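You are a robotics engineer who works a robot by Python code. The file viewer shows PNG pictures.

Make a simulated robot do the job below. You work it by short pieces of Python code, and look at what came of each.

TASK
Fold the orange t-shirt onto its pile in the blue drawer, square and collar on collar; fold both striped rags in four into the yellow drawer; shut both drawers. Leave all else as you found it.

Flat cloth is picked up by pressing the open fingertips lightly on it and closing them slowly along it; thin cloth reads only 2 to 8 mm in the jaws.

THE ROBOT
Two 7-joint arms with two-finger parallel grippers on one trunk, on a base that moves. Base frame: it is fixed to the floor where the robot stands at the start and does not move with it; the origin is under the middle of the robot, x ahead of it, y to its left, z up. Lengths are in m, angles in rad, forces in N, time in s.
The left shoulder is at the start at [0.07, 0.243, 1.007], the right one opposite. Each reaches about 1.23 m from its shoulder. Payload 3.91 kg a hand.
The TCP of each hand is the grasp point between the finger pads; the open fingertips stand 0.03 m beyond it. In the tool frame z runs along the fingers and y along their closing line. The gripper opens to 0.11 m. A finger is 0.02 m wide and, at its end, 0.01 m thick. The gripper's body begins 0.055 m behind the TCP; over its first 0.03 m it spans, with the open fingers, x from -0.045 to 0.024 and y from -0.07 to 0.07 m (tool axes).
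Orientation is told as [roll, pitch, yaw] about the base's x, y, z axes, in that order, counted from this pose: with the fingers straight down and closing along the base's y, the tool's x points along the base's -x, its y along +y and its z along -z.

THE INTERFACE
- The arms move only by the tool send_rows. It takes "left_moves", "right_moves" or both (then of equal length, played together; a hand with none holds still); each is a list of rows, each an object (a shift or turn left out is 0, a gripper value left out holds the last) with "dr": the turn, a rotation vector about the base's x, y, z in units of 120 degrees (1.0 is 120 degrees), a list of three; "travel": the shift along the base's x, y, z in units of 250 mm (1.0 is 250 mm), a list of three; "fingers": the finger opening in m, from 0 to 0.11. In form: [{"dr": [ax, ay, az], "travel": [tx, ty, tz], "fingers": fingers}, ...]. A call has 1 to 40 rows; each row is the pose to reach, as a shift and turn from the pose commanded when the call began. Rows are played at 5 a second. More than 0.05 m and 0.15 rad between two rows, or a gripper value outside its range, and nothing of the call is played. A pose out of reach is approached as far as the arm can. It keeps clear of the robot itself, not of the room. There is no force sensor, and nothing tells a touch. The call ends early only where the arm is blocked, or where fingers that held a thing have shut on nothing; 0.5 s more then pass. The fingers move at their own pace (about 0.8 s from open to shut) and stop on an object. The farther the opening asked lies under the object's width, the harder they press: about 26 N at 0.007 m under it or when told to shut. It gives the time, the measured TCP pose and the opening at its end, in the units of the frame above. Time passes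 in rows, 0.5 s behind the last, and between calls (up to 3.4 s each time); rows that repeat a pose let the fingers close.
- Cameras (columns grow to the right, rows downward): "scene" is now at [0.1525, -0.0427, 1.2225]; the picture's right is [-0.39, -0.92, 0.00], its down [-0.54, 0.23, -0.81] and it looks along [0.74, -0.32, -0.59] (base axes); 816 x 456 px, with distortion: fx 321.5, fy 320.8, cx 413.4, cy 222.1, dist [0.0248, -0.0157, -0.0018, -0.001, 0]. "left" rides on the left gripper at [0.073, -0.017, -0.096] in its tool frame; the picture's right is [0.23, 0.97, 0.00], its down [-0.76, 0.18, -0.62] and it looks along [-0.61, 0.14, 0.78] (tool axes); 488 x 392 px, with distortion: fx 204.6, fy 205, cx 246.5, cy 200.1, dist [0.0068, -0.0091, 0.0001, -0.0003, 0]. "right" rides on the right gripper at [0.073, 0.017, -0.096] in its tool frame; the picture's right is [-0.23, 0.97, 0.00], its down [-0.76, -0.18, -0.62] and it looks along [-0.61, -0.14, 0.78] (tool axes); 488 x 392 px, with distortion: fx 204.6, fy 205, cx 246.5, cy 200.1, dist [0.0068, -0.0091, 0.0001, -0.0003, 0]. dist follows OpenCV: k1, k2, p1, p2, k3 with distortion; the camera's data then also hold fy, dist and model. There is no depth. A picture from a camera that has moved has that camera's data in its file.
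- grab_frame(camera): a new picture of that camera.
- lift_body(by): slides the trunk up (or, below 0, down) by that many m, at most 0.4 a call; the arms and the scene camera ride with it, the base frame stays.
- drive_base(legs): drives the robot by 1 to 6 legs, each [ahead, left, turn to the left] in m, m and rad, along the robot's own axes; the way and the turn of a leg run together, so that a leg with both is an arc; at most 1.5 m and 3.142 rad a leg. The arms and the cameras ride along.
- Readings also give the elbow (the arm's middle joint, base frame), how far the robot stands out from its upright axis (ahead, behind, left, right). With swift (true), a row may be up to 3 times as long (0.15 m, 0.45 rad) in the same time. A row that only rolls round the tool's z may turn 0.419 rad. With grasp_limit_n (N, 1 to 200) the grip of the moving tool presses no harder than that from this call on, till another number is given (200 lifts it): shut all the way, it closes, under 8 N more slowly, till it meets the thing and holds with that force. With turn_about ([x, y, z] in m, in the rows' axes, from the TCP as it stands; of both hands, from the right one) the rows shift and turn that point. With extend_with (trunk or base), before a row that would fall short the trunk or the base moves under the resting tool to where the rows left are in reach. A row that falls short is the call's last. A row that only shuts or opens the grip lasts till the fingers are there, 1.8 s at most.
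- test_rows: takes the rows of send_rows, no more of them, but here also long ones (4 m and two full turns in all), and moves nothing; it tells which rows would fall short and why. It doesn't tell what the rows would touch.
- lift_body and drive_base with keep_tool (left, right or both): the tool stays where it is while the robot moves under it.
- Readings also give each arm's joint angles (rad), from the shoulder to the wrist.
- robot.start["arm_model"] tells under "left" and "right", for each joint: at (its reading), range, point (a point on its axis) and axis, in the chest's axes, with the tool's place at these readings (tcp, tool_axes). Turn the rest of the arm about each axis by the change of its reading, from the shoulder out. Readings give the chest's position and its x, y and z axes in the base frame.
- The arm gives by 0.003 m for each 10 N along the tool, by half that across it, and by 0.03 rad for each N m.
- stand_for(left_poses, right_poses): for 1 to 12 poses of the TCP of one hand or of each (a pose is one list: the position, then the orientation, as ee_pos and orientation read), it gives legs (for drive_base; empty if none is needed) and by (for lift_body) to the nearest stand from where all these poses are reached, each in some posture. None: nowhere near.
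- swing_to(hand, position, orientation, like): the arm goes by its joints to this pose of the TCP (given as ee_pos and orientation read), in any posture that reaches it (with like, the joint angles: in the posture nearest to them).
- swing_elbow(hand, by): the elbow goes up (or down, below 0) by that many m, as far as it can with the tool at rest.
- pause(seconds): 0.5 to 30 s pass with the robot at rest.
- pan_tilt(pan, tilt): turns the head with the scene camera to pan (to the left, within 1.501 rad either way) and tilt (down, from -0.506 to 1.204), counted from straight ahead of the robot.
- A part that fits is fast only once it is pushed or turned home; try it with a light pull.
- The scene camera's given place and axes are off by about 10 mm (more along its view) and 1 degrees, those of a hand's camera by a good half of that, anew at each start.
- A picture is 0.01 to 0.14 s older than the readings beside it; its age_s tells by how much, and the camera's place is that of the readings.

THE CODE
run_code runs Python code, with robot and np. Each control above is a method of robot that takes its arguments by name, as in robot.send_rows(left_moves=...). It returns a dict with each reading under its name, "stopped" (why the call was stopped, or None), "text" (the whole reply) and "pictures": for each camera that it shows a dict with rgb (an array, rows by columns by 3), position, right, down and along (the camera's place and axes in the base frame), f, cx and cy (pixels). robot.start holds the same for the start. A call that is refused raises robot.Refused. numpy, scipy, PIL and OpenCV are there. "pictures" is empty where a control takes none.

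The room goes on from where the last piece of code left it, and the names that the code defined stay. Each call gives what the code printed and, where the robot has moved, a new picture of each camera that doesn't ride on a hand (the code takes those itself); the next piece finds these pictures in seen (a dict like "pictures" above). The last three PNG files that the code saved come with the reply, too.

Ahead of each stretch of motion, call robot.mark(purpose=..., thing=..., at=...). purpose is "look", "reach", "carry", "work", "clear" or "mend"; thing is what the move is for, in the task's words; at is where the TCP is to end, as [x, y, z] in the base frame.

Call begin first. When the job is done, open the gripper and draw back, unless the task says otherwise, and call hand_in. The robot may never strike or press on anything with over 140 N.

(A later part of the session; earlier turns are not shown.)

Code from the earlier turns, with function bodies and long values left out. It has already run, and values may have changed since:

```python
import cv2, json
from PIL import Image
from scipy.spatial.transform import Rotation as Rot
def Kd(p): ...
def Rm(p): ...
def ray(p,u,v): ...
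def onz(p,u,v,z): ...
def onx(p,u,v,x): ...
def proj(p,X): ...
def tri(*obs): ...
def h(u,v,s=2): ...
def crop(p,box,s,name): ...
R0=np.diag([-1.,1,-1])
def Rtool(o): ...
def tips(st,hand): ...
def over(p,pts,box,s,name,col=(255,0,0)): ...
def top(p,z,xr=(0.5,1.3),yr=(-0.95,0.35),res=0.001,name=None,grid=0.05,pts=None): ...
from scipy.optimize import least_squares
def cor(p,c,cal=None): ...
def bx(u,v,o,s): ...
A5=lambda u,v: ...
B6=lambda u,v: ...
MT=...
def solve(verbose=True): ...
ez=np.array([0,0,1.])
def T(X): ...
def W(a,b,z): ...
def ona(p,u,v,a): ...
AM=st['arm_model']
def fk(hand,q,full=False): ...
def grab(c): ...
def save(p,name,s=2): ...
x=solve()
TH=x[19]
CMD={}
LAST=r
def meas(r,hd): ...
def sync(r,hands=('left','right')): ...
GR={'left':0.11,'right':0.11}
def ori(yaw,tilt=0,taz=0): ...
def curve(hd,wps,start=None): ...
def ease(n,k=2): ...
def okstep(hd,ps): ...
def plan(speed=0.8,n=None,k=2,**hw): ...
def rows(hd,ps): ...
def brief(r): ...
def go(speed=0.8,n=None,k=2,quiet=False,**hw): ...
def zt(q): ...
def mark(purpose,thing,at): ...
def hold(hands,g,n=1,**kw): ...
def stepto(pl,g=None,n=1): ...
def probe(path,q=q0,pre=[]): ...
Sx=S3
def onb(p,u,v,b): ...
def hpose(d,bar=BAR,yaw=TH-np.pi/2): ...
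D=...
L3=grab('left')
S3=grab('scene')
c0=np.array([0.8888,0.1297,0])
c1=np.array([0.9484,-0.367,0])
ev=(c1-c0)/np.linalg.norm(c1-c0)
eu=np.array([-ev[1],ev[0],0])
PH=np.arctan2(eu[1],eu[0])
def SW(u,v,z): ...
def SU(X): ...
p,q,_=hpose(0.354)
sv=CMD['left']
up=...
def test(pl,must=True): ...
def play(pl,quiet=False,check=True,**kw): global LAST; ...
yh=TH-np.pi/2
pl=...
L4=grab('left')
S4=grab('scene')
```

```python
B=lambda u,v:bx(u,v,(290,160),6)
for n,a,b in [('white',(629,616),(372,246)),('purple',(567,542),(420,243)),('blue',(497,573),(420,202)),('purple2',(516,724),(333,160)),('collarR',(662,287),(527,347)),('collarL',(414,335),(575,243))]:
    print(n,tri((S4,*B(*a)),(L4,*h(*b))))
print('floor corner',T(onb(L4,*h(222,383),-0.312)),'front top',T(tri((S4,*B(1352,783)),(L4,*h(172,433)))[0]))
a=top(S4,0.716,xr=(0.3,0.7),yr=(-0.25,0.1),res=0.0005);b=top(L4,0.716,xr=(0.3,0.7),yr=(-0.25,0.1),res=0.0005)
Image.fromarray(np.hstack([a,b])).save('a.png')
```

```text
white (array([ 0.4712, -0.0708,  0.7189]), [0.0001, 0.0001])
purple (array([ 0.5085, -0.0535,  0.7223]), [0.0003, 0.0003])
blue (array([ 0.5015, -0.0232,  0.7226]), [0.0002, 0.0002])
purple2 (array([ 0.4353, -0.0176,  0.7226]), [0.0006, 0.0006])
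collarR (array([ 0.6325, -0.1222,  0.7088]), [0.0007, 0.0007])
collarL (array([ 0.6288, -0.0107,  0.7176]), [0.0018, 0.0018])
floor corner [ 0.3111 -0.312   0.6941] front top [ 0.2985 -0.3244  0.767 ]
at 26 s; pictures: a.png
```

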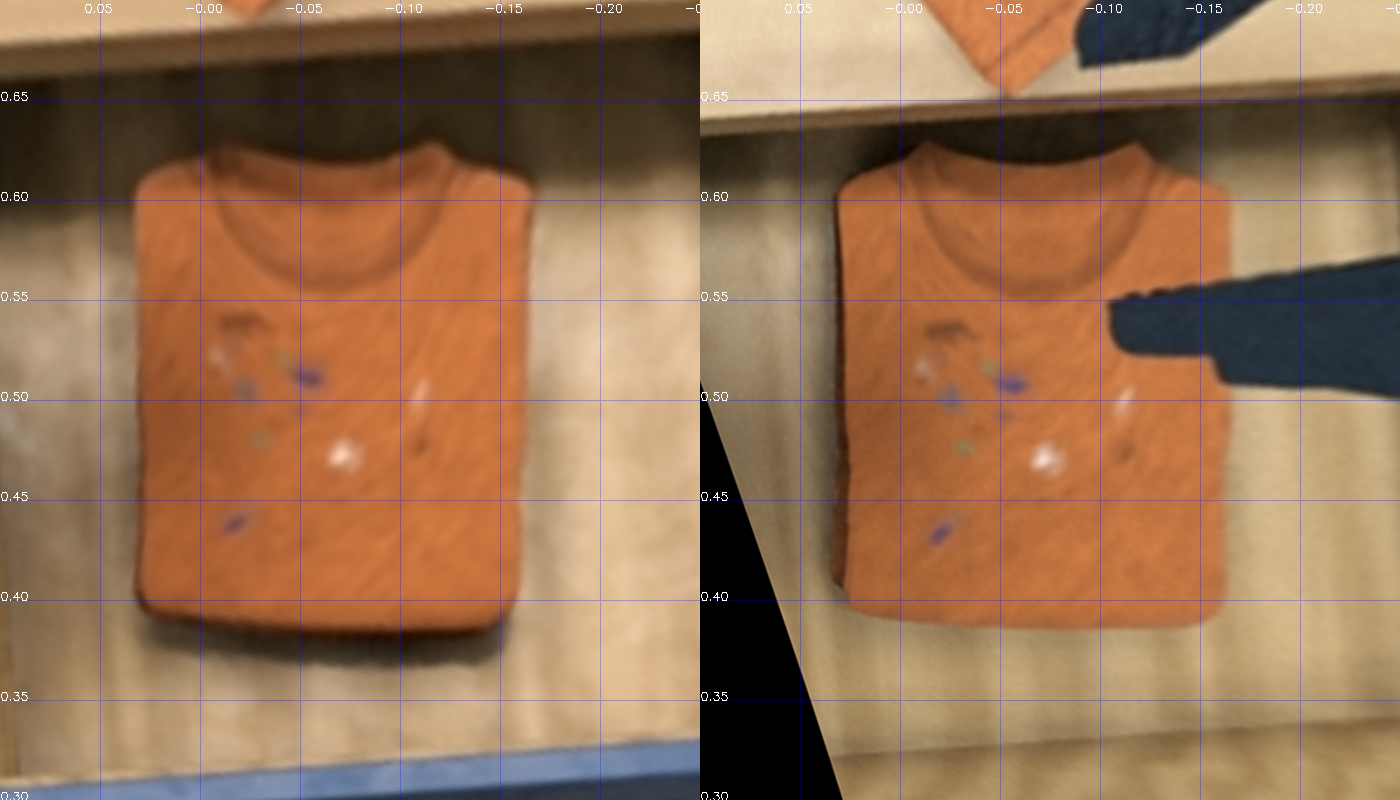

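```python
mark('reach','orange t-shirt',[0.56,0.0,0.97])
r=robot.drive_base(legs=[[0.13,-0.265,0.066]],keep_tool='left');print(r['text'])
r=robot.pan_tilt(pan=0.0,tilt=0.86);LAST=r;sync(r);print(r['text'])
S5=grab('scene');L5=grab('left');R5=grab('right')
KP={n:x[23+3*i:26+3*i] for i,n in enumerate(MT)}
tp=[KP[n] for n in MT if MT[n][0]]
over(S5,tp,(0,0,816,456),2,'a.png');over(L5,tp,(0,0,488,392),2,'b.png');over(R5,tp,(0,0,488,392),2,'c.png');
```

```text
time: 31.2
left_ee_pos: [0.5595, 0.0015, 0.9705]
left_orientation: [-0.002, -0.005, -1.447]
left_finger_gap: 0.0408
left_joint angles: [1.393, 0.986, -1.55, 2.501, 1.403, -1.566, 0.017]
left_elbow: [0.462, 0.496, 1.169]
right_ee_pos: [0.6955, -0.6385, 1.1327]
right_orientation: [0.002, 0.003, 0.049]
right_finger_gap: 0.1102
right_joint angles: [1.791, 1.445, -1.59, 2.173, -1.436, 1.717, -2.403]
right_elbow: [0.313, -0.961, 1.249]
trunk travel left (down, up): [-0.672, 0.268]
robot x, y, heading: [0.1017, -0.1935, 0.052]
stands out: [0.63, 0.27, 0.75, 0.86]
chest position: [0.1105, -0.1973, 1.2259]
chest axes: [[0.9987, 0.0506, -0.0065], [-0.0506, 0.9987, 0.0013], [0.0066, -0.0009, 1.0]]
head pan, tilt: [-0.251, 0.981]
cut short: leg 1
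time: 32.3
left_ee_pos: [0.5599, 0.0013, 0.9704]
left_orientation: [-0.002, -0.005, -1.447]
left_finger_gap: 0.0408
left_joint angles: [1.393, 0.986, -1.552, 2.501, 1.403, -1.566, 0.017]
left_elbow: [0.462, 0.496, 1.169]
right_ee_pos: [0.6959, -0.6389, 1.1323]
right_orientation: [0.002, 0.003, 0.049]
right_finger_gap: 0.1102
right_joint angles: [1.791, 1.445, -1.59, 2.171, -1.436, 1.716, -2.405]
right_elbow: [0.313, -0.961, 1.249]
trunk travel left (down, up): [-0.672, 0.268]
robot x, y, heading: [0.1016, -0.1934, 0.052]
stands out: [0.63, 0.27, 0.75, 0.86]
chest position: [0.1106, -0.1975, 1.2259]
chest axes: [[0.9987, 0.0506, -0.0067], [-0.0506, 0.9987, 0.0015], [0.0068, -0.0012, 1.0]]
head pan, tilt: [-0.002, 0.86]
at 32 s; pictures: scene, a.png, b.png, c.png
```

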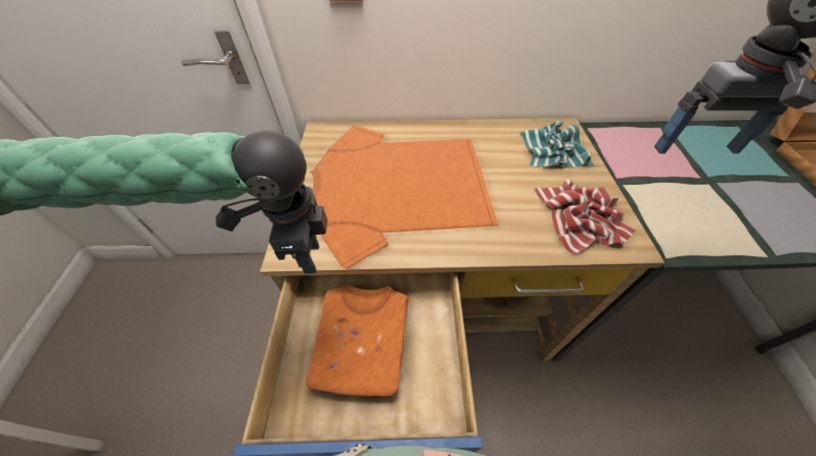

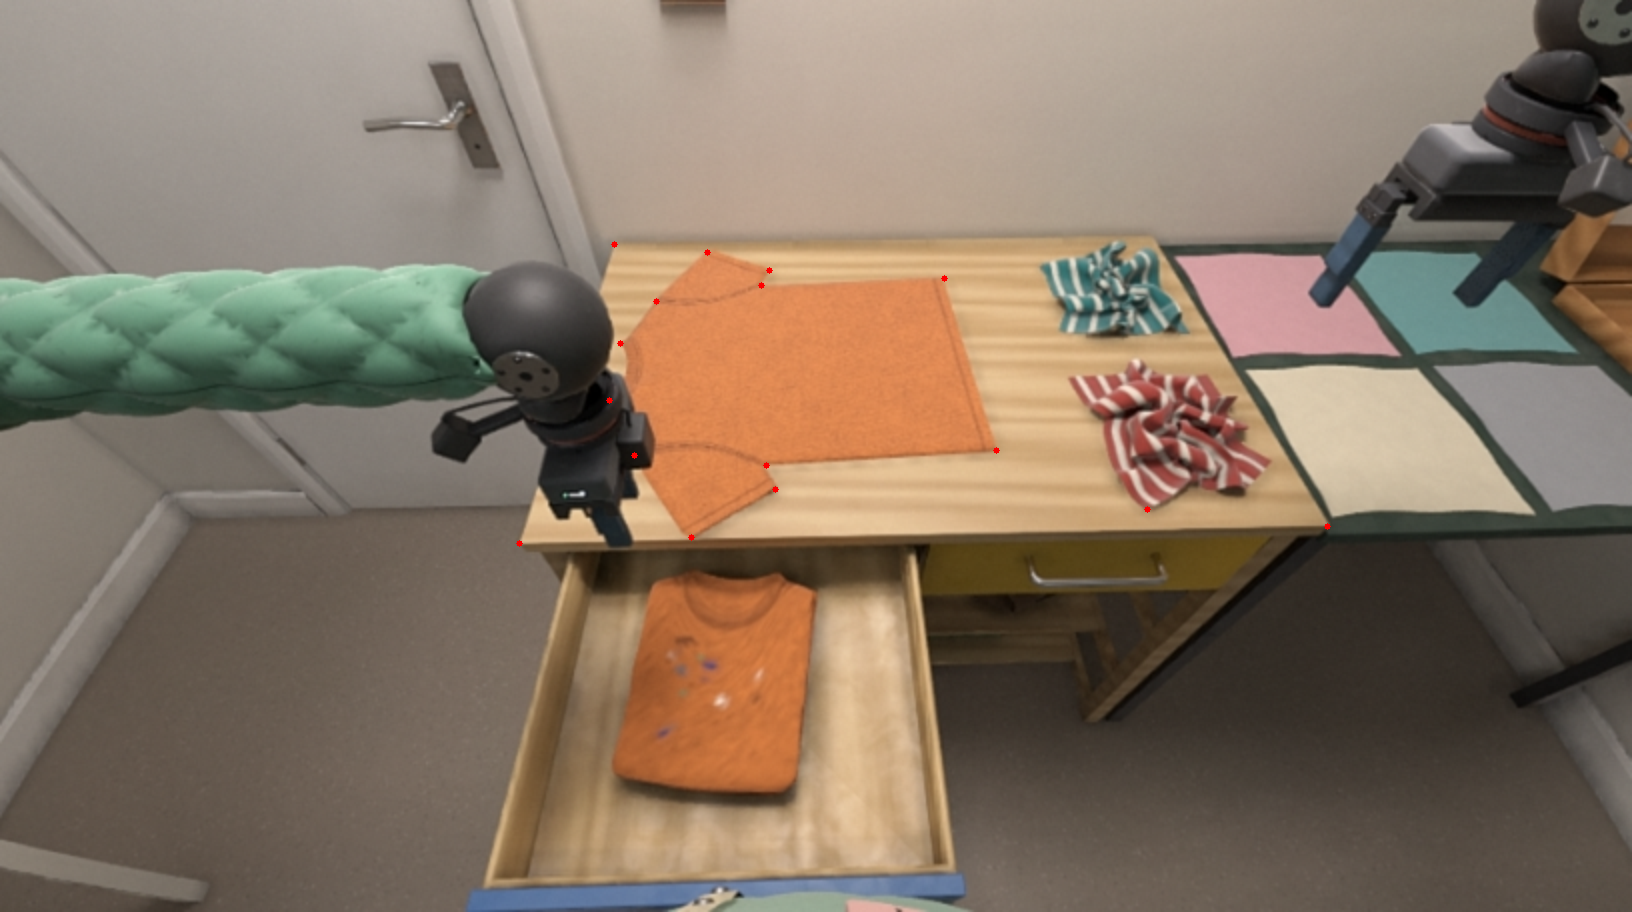

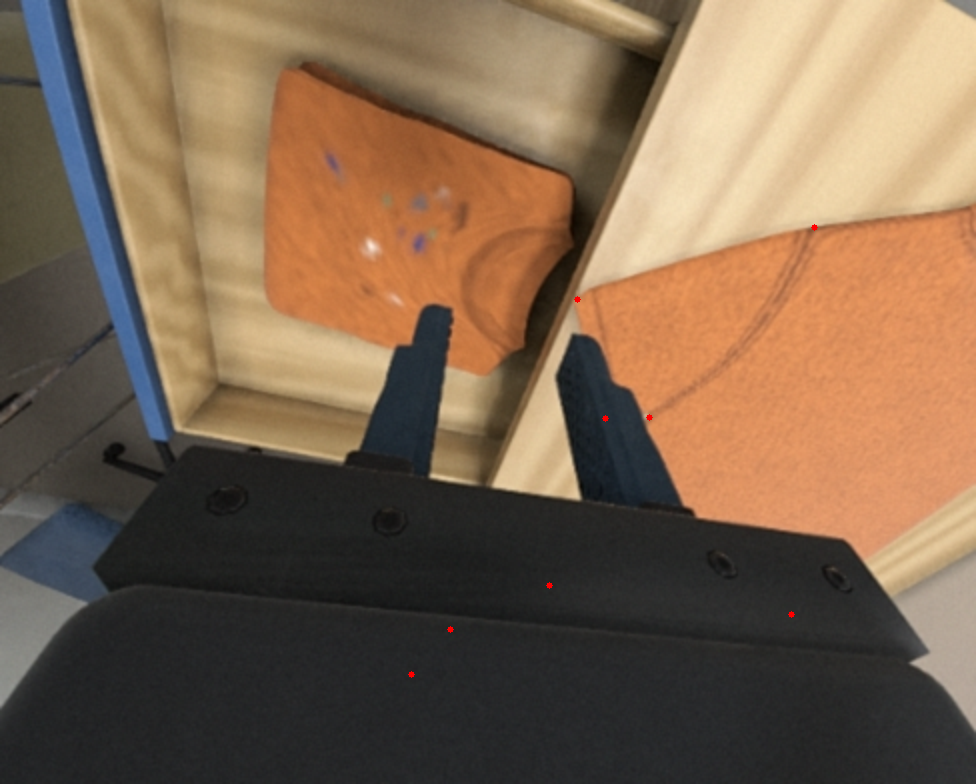

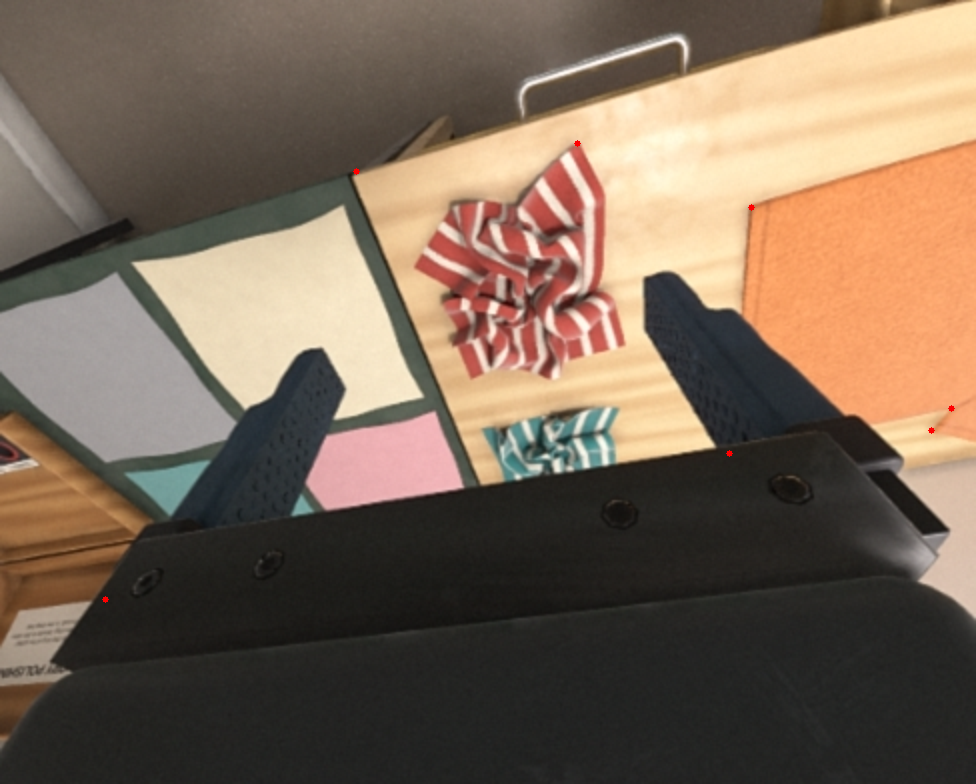

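```python
def rpy(q): return (q*Rot.from_matrix(R0).inv()).as_euler('xyz')
def ik(hd,p,q,q0,st_=None):
    st_=st_ or LAST;C=np.array(st_['chest axes']).T;c=np.array(st_['chest position'])
    rg=np.array(AM[hd]['range']);q0=np.clip(q0,rg[:,0]+.01,rg[:,1]-.01)
    def f(j):
        X,Ax,pts=fk(hd,j,True);return np.concatenate([(C@X+c-p)*10,(Rot.from_matrix(C@Ax)*q.inv()).as_rotvec()*3,0.02*(j-q0)])
    s=least_squares(f,q0,bounds=(rg[:,0],rg[:,1]));X,Ax,pts=fk(hd,s.x,True);return s.x.round(3),np.abs(s.fun[:6]).max().round(4),(C@pts[3]+c).round(3)
pR=SW(-0.152,0.478,0.92);qR=ori(PH+np.pi/2)
j=ik('right',pR,qR,[1.5,0.7,-1.6,1.8,1.7,-1.6,-0.9]);print(j)
mark('reach','orange t-shirt',SW(-0.152,0.478,0.83))
r=robot.swing_to(hand='right',position=pR.tolist(),orientation=rpy(qR).tolist(),like=j[0].tolist());LAST=r;print(r['text']);sync(r,['right'])
R6=grab('right');S6=grab('scene')
over(R6,tp,(0,0,488,392),2,'c.png');
```

```text
(array([ 1.431,  0.879, -1.633,  1.998,  1.421, -1.453, -0.508]), np.float64(0.0001), array([ 0.573, -0.807,  1.174]))
time: 38.7
left_ee_pos: [0.5599, 0.0024, 0.9702]
left_orientation: [-0.002, -0.005, -1.447]
left_finger_gap: 0.0408
left_joint angles: [1.395, 0.986, -1.55, 2.505, 1.405, -1.569, 0.021]
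left_elbow: [0.463, 0.496, 1.169]
right_ee_pos: [0.7955, -0.3627, 0.9197]
right_orientation: [-0.002, 0.0, 1.691]
right_finger_gap: 0.1102
right_joint angles: [1.408, 0.888, -1.592, 2.025, 1.403, -1.48, -0.496]
right_elbow: [0.569, -0.812, 1.165]
trunk travel left (down, up): [-0.672, 0.268]
robot x, y, heading: [0.1016, -0.1934, 0.052]
stands out: [0.75, 0.27, 0.75, 0.72]
chest position: [0.1127, -0.1955, 1.2254]
chest axes: [[0.9987, 0.0506, -0.0085], [-0.0506, 0.9987, -0.0001], [0.0085, 0.0005, 1.0]]
head pan, tilt: [-0.002, 0.86]
at 39 s; pictures: scene, c.png
```

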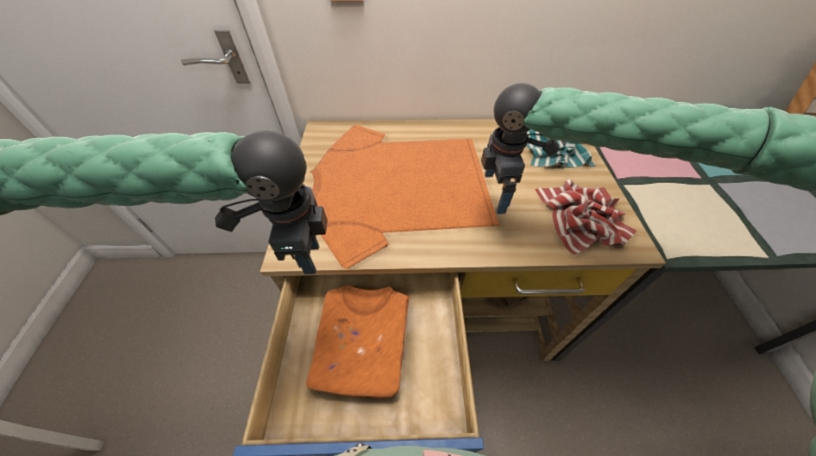

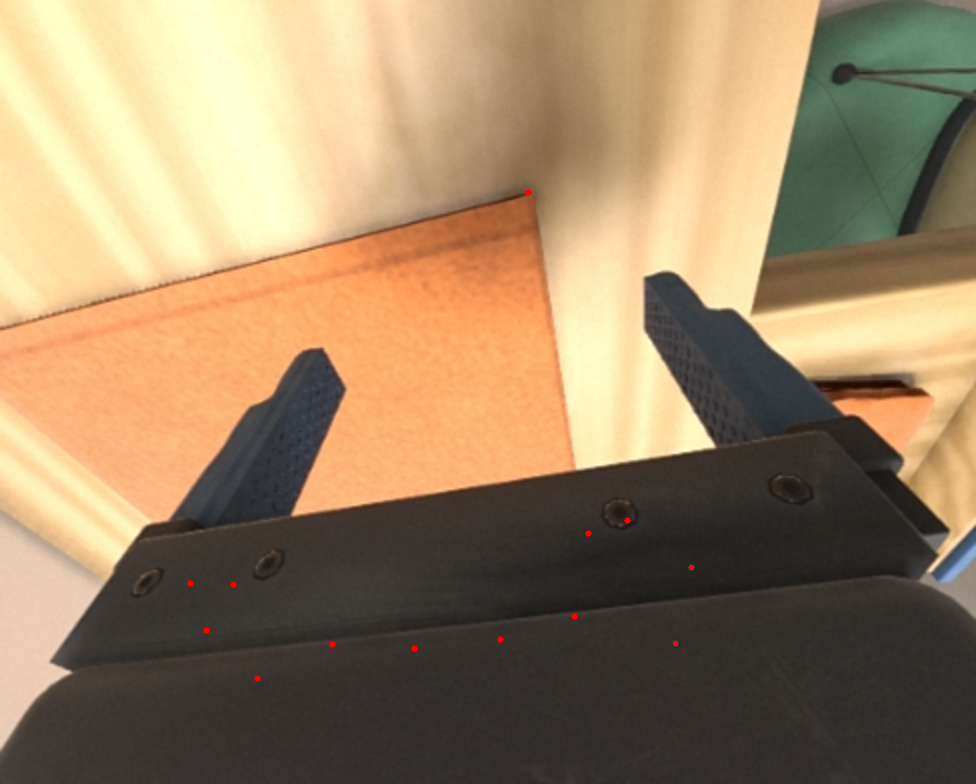

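```python
qL=ori(PH-np.pi/2);qR=ori(PH+np.pi/2)
gL,gR=0.04,0.036
aL=SW(-0.248,0.124,0.8285);aR=SW(-0.154,0.483,0.8285)
mark('reach','orange t-shirt',aL)
pl=plan(speed=0.6,k=3,left=[(aL+[-.01,0,0.05],qL,gL),(aL+[0,0,0.012],qL,gL)],right=[(aR+[0,0,0.04],qR,gR),(aR+[0,0,0.012],qR,gR)])
for dz in (0.005,0.0): pl['left'].append((aL+[0,0,dz],qL,gL));pl['right'].append((aR+[0,0,dz],qR,gR))
play(pl)
def views(name='a.png',s=2):
    global Lx,Rx,Sx
    Lx=grab('left');Rx=grab('right');Sx=grab('scene')
    im=np.hstack([Lx['rgb'][:300,60:430][::-1,::-1],Rx['rgb'][:300,60:430][::-1,::-1]]);im=Image.fromarray(im);im.resize((im.width*s,im.height*s),Image.LANCZOS).save(name)
views()
```

```text
11 rows: every row is in reach
t 42.1 stopped: None
left [ 0.6571 -0.0225  0.8322] T [ 0.6539 -0.0689  0.8322] err mm [-0.2  0.5  3.7] rot 0.001 gap 0.0391 q [1.248, 0.852, -1.648, 2.211, 1.201, -1.445, -0.11] elb [0.503, 0.45, 1.102]
right [ 0.7926 -0.3688  0.8319] T [ 0.7645 -0.424   0.8319] err mm [-0.8 -0.6  3.4] rot 0.003 gap 0.036 q [1.3, 0.876, -1.63, 1.974, 1.295, -1.393, -0.511] elb [0.564, -0.808, 1.124]
at 42 s; pictures: scene, a.png
```

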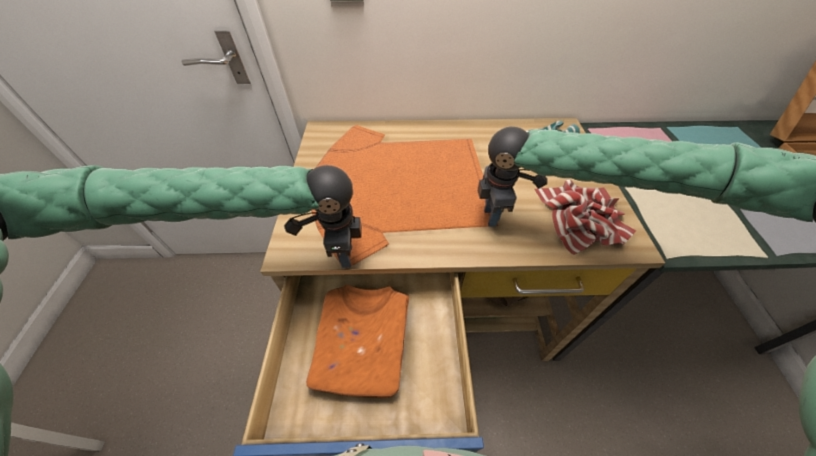

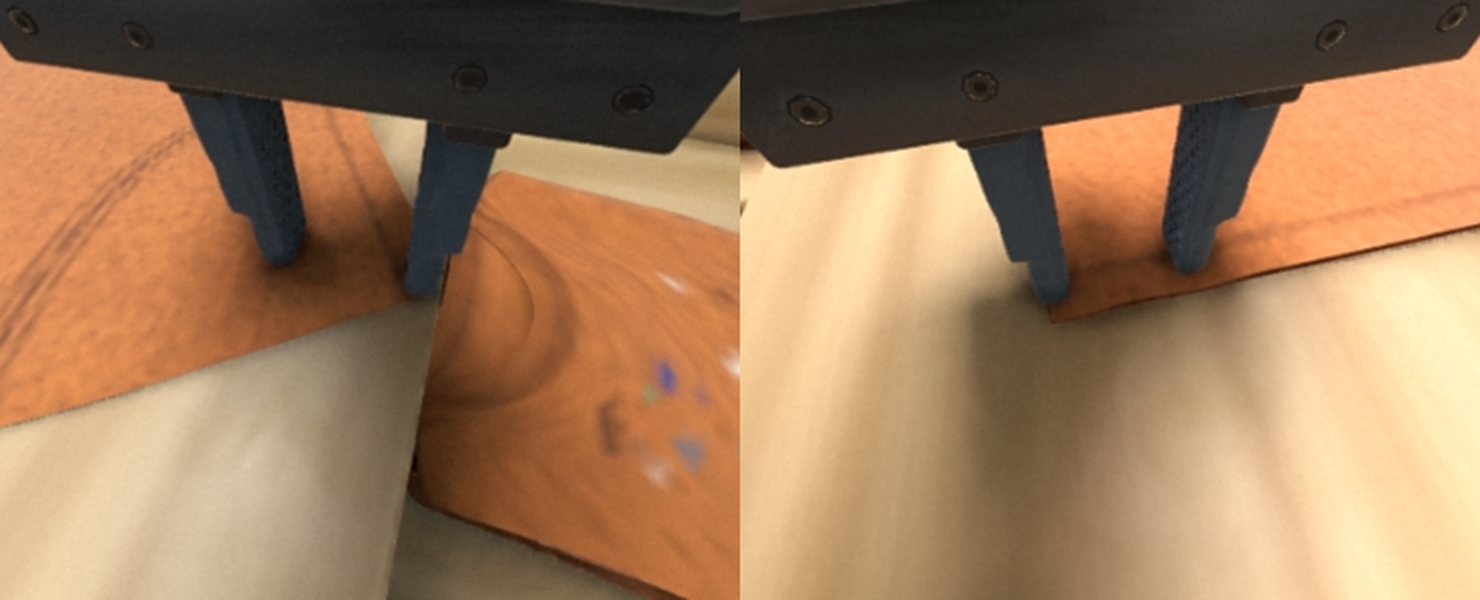

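```python
def pinch(dirs,dz=0.0,step=0.007):
    "dirs: hand -> unit vector toward the finger that stays put (or zero)"
    g0={hd:GR[hd] for hd in dirs};n=int(np.ceil((max(g0.values())-0.006)/step));pl={}
    for hd,d in dirs.items():
        p,q=CMD[hd];gs=list(np.linspace(g0[hd],0.006,n+1)[1:]);gs[-1]=0.0;o=[];prev=g0[hd]
        for g in gs+[0.0]:
            ge=(max(g,0.005)+max(prev,0.005))/2;prev=g
            o.append((p+np.array(d)*(g0[hd]-ge)/2+[0,0,dz],q,g))
        pl[hd]=o
    return play(pl)
mark('work','orange t-shirt',aL+eu*0.018)
pinch({'left':eu,'right':eu},dz=0.0012)
views()
```

```text
6 rows: every row is in reach
t 43.9 stopped: None
left [ 0.6747 -0.0204  0.8323] T [ 0.6716 -0.0681  0.8323] err mm [-0.   0.5  2.6] rot 0.004 gap 0.0041 q [1.251, 0.846, -1.637, 2.176, 1.216, -1.44, -0.141] elb [0.506, 0.448, 1.103]
right [ 0.8074 -0.3662  0.8322] T [ 0.7795 -0.4224  0.8322] err mm [-1.4  0.2  2.5] rot 0.004 gap 0.0048 q [1.312, 0.859, -1.637, 1.941, 1.309, -1.389, -0.531] elb [0.572, -0.801, 1.127]
at 44 s; pictures: scene, a.png
```

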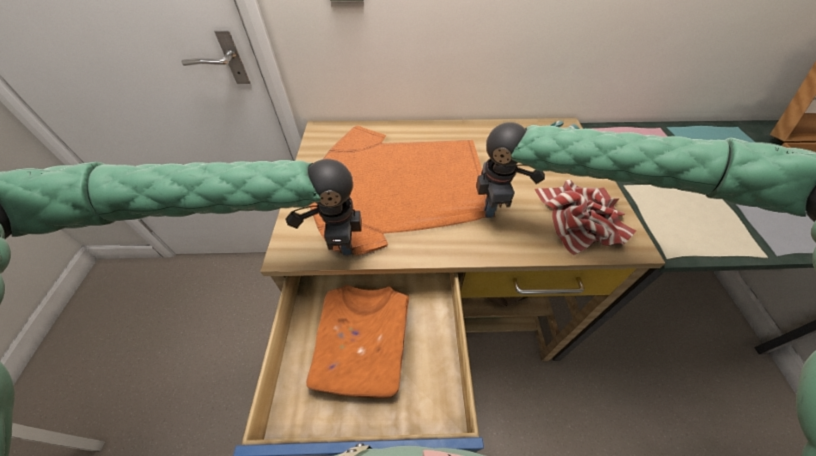

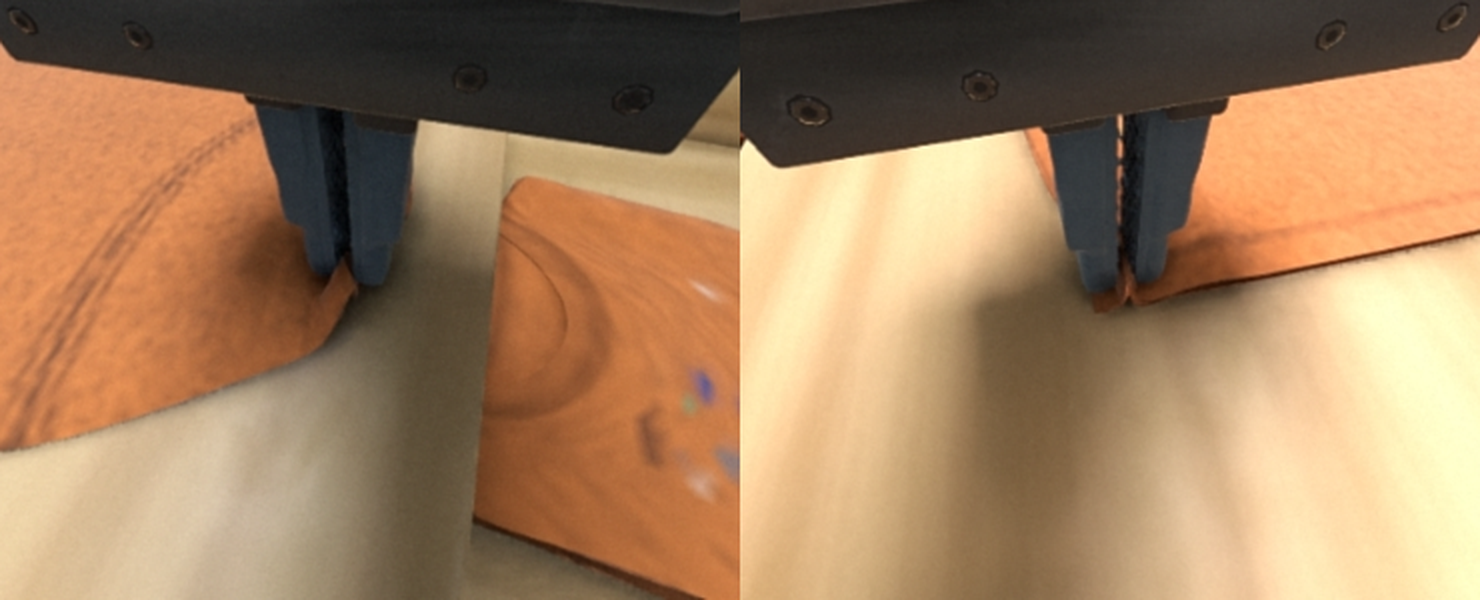

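```python
ZC=0.802
def tip(hd): p,q=CMD[hd];return p+zt(q)*0.03
def fromtip(t,q,g=None): return (np.array(t)-zt(q)*0.03,q,g)
def arc(hd,end,H,tilt,n,yaw,k=3,g=0.0,s0=0.0,s1=1.0,start=None):
    t0=tip(hd) if start is None else start;d=end-t0;az=np.arctan2(-d[1],-d[0]);o=[]
    for s in s0+(s1-s0)*ease(n,k):
        th=np.pi*s;w=(1-np.cos(th))/2
        t=t0+d*w+ez*H*np.sin(th)
        o.append(fromtip(t,ori(yaw,tilt*np.clip((s-.15)/.8,0,1),az),g))
    return o
eL=SW(0.034,0.124,ZC+0.012);eR=SW(-0.057,0.483,ZC+0.012)
pl={'left':arc('left',eL,0.105,np.radians(40),18,PH-np.pi/2),'right':arc('right',eR,0.032,np.radians(40),18,PH+np.pi/2)}
mark('work','orange t-shirt',pl['left'][-1][0])
play(pl)
views();crop(Sx,(270,90,560,290),5,'b.png')
```

```text
18 rows: every row is in reach
t 48.2 stopped: None
left [0.9567 0.0134 0.8366] T [ 0.9552 -0.0543  0.8366] err mm [ 0.2  0.5 -0.4] rot 0.003 gap 0.0031 q [1.353, 0.433, -1.639, 1.059, 1.92, -1.859, -0.845] elb [0.643, 0.268, 1.115]
right [ 0.9085 -0.3553  0.8377] T [ 0.8811 -0.4187  0.8377] err mm [-0.4 -0.9  0.7] rot 0.004 gap 0.0044 q [1.374, 0.564, -1.696, 1.312, 1.902, -1.84, -0.86] elb [0.664, -0.668, 1.129]
at 48 s; pictures: scene, a.png, b.png
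```

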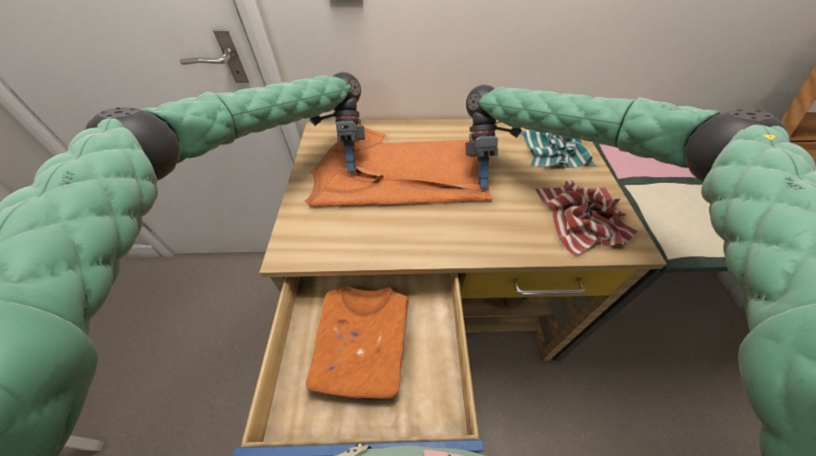

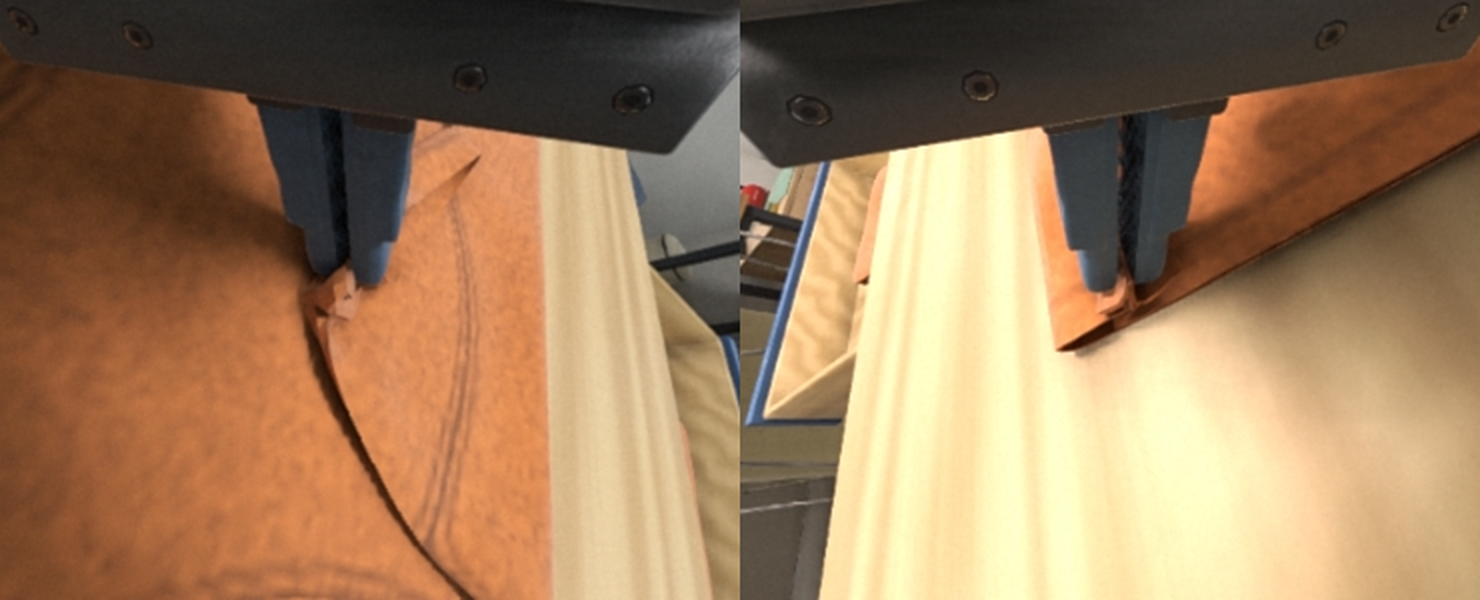

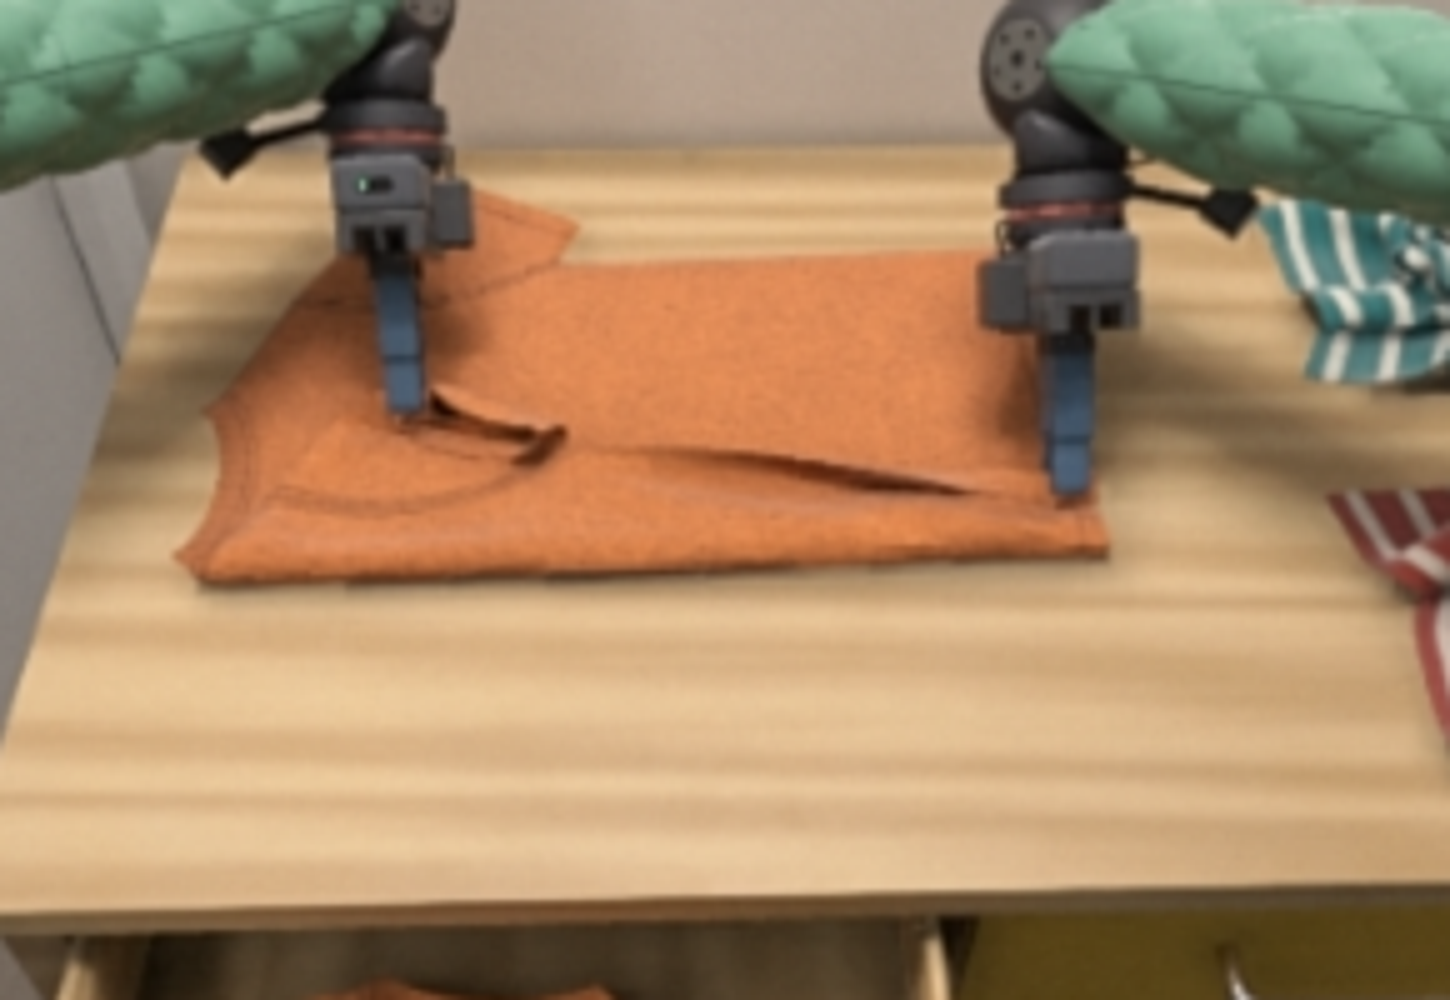

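```python
def ftop(p,z,o,e1,e2,r1,r2,res=0.0005,grid=0.05,name=None,marks=()):
    "rows: e1 from r1[1] down to r1[0]; columns: e2 from r2[0] to r2[1]"
    U,V=np.meshgrid(np.arange(r1[1],r1[0],-res),np.arange(r2[0],r2[1],res),indexing='ij')
    Wd=(np.array([o[0],o[1],z])+U[...,None]*e1+V[...,None]*e2).reshape(-1,3)
    c=(Wd-p['position'])@Rm(p);K,d=Kd(p)
    x=c[:,0]/c[:,2];y=c[:,1]/c[:,2];q=x*x+y*y;k=1+d[0]*q+d[1]*q*q
    u=K[0,0]*(x*k+2*d[2]*x*y+d[3]*(q+2*x*x))+K[0,2];v=K[1,1]*(y*k+d[2]*(q+2*y*y)+2*d[3]*x*y)+K[1,2]
    bad=(c[:,2]<0.01)|(q>3.2);u[bad]=-9;v[bad]=-9
    im=cv2.remap(np.ascontiguousarray(p['rgb']),u.reshape(U.shape).astype('f4'),v.reshape(U.shape).astype('f4'),cv2.INTER_CUBIC)
    o_=im.copy();g1=np.arange(np.ceil(r1[0]/grid-1e-6)*grid,r1[1],grid);g2=np.arange(np.ceil(r2[0]/grid-1e-6)*grid,r2[1],grid)
    for g in g1: r=int(round((r1[1]-g)/res));cv2.line(o_,(0,r),(im.shape[1],r),(0,0,255),1)
    for g in g2: r=int(round((g-r2[0])/res));cv2.line(o_,(r,0),(r,im.shape[0]),(0,0,255),1)
    im=cv2.addWeighted(im,.75,o_,.25,0)
    for g in g1: cv2.putText(im,f'{g:.2f}',(0,int((r1[1]-g)/res)),0,.45,(0,0,0),1)
    for g in g2: cv2.putText(im,f'{g:.2f}',(int((g-r2[0])/res)-16,12),0,.45,(0,0,0),1)
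    for a,b in marks: cv2.circle(im,(int((b-r2[0])/res),int((r1[1]-a)/res)),3,(0,255,0),-1)
    if name: Image.fromarray(im).save(name)
    return im
def stop_(p,z=0.803,name=None,r1=(-0.15,0.32),r2=(-0.05,0.55),res=0.0005): return ftop(p,z,c0,eu,ev,r1,r2,res,name=name)
stop_(Sx,name='a.png')
Image.fromarray(np.hstack([stop_(Lx,0.805,r1=(-0.15,0.15),r2=(0,0.3)),stop_(Rx,0.805,r1=(-0.15,0.15),r2=(0.25,0.55))])).save('b.png')
```

```text
at 48 s; pictures: a.png, b.png
```

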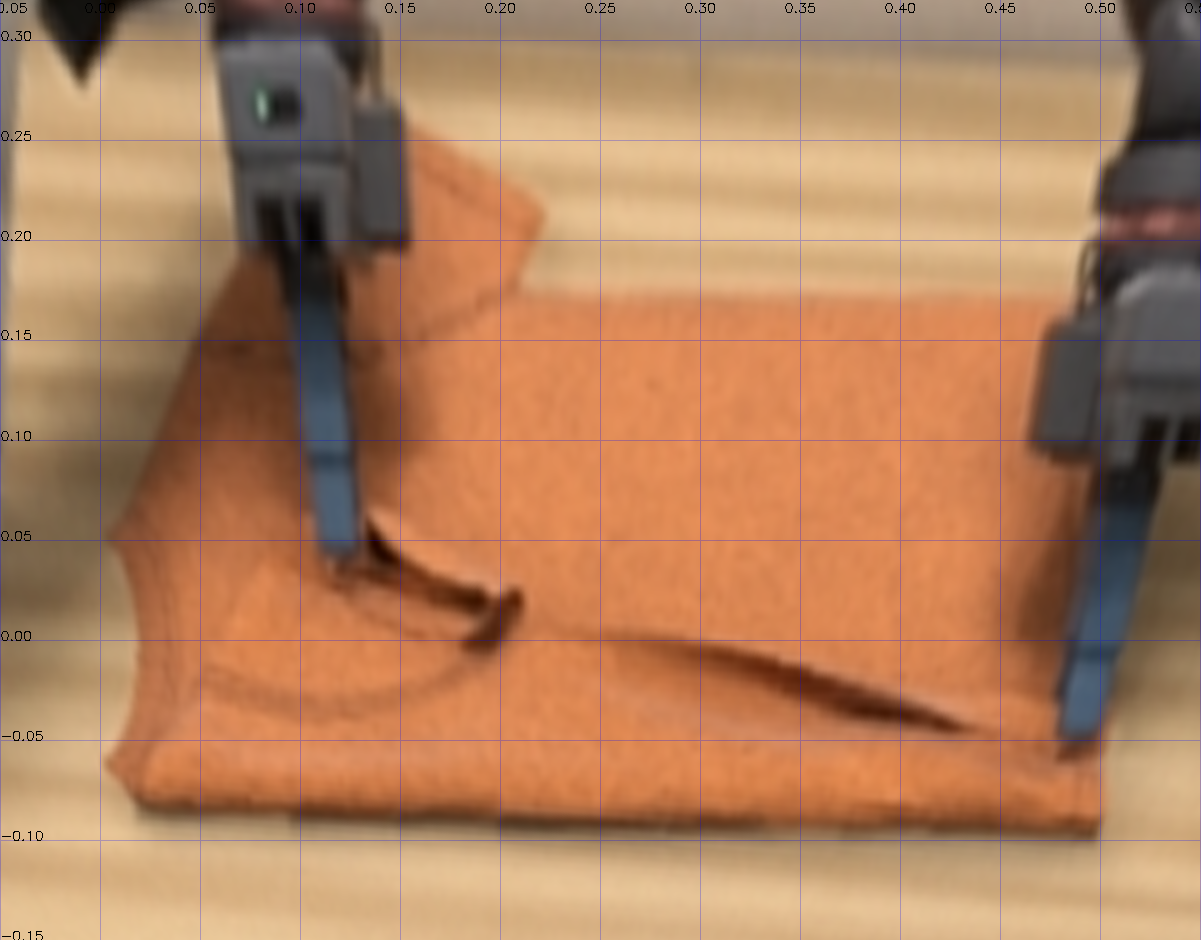

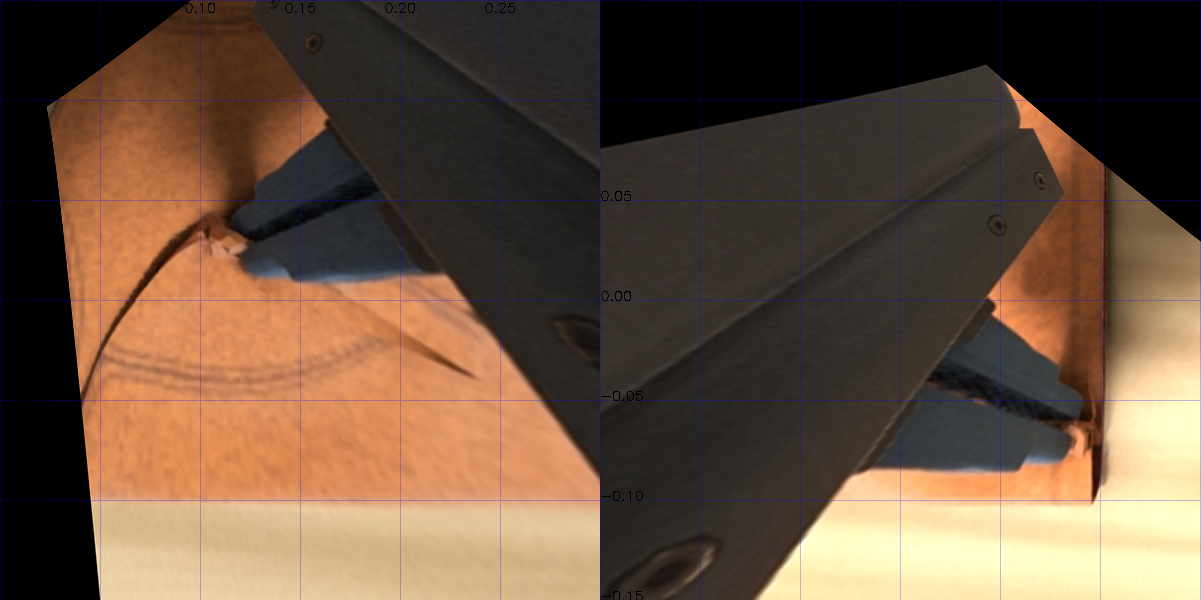

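```python
def release(hd,d,g=0.02,away=0.045,rise=0.014):
    "d: horizontal unit vector in which the hand leads"
    p,q=CMD[hd];y=q.apply([0,1,0]);y=y if y[2]>0 else -y
    sh=y*(g-0.004)/2 if abs(y[2])>0.2 else 0*y
    return [(p+sh*.4,q,g),(p+sh,q,g),(p+sh+d*away*.25+ez*rise*.1,q,g),(p+sh+d*away*.6+ez*rise*.4,q,g),(p+sh+d*away+ez*rise,q,g)]
def chain(pl,speed=0.8,k=2,n=None,**hw):
    sv=dict(CMD);sg=dict(GR)
    for hd in pl: CMD[hd]=pl[hd][-1][:2];GR[hd]=pl[hd][-1][2] if pl[hd][-1][2] is not None else GR[hd]
    try: p2=plan(speed,n,k,**hw)
    finally: CMD.update(sv);GR.update(sg)
    return {hd:pl[hd]+p2[hd] for hd in pl}
pl={hd:release(hd,eu) for hd in('left','right')}
pl=chain(pl,k=1,left=[(SW(0.20,0.12,0.90),qL,0.04)],right=[(SW(0.13,0.483,0.90),qR,0.036)])
mark('clear','orange t-shirt',pl['left'][-1][0])
play(pl)
views();stop_(Sx,name='b.png')
Image.fromarray(np.hstack([stop_(Lx,0.802,r1=(-0.12,0.33),r2=(0,0.3)),stop_(Rx,0.802,r1=(-0.12,0.33),r2=(0.25,0.55))])).save('c.png')
```

```text
12 rows: every row is in reach
t 51.9 stopped: None
left [1.1011 0.0342 0.899 ] T [ 1.1008 -0.0438  0.899 ] err mm [-0.6 -0.2 -1. ] rot 0.002 gap 0.0411 q [1.478, 0.436, -1.658, 1.056, 1.555, -1.41, -0.88] elb [0.653, 0.27, 1.178]
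right [ 1.0749 -0.3348  0.8999] T [ 1.0485 -0.41    0.8999] err mm [-0.5 -0.4 -0.1] rot 0.001 gap 0.0364 q [1.501, 0.525, -1.698, 1.236, 1.559, -1.389, -0.922] elb [0.681, -0.649, 1.189]
at 52 s; pictures: scene, a.png, b.png, c.png
```

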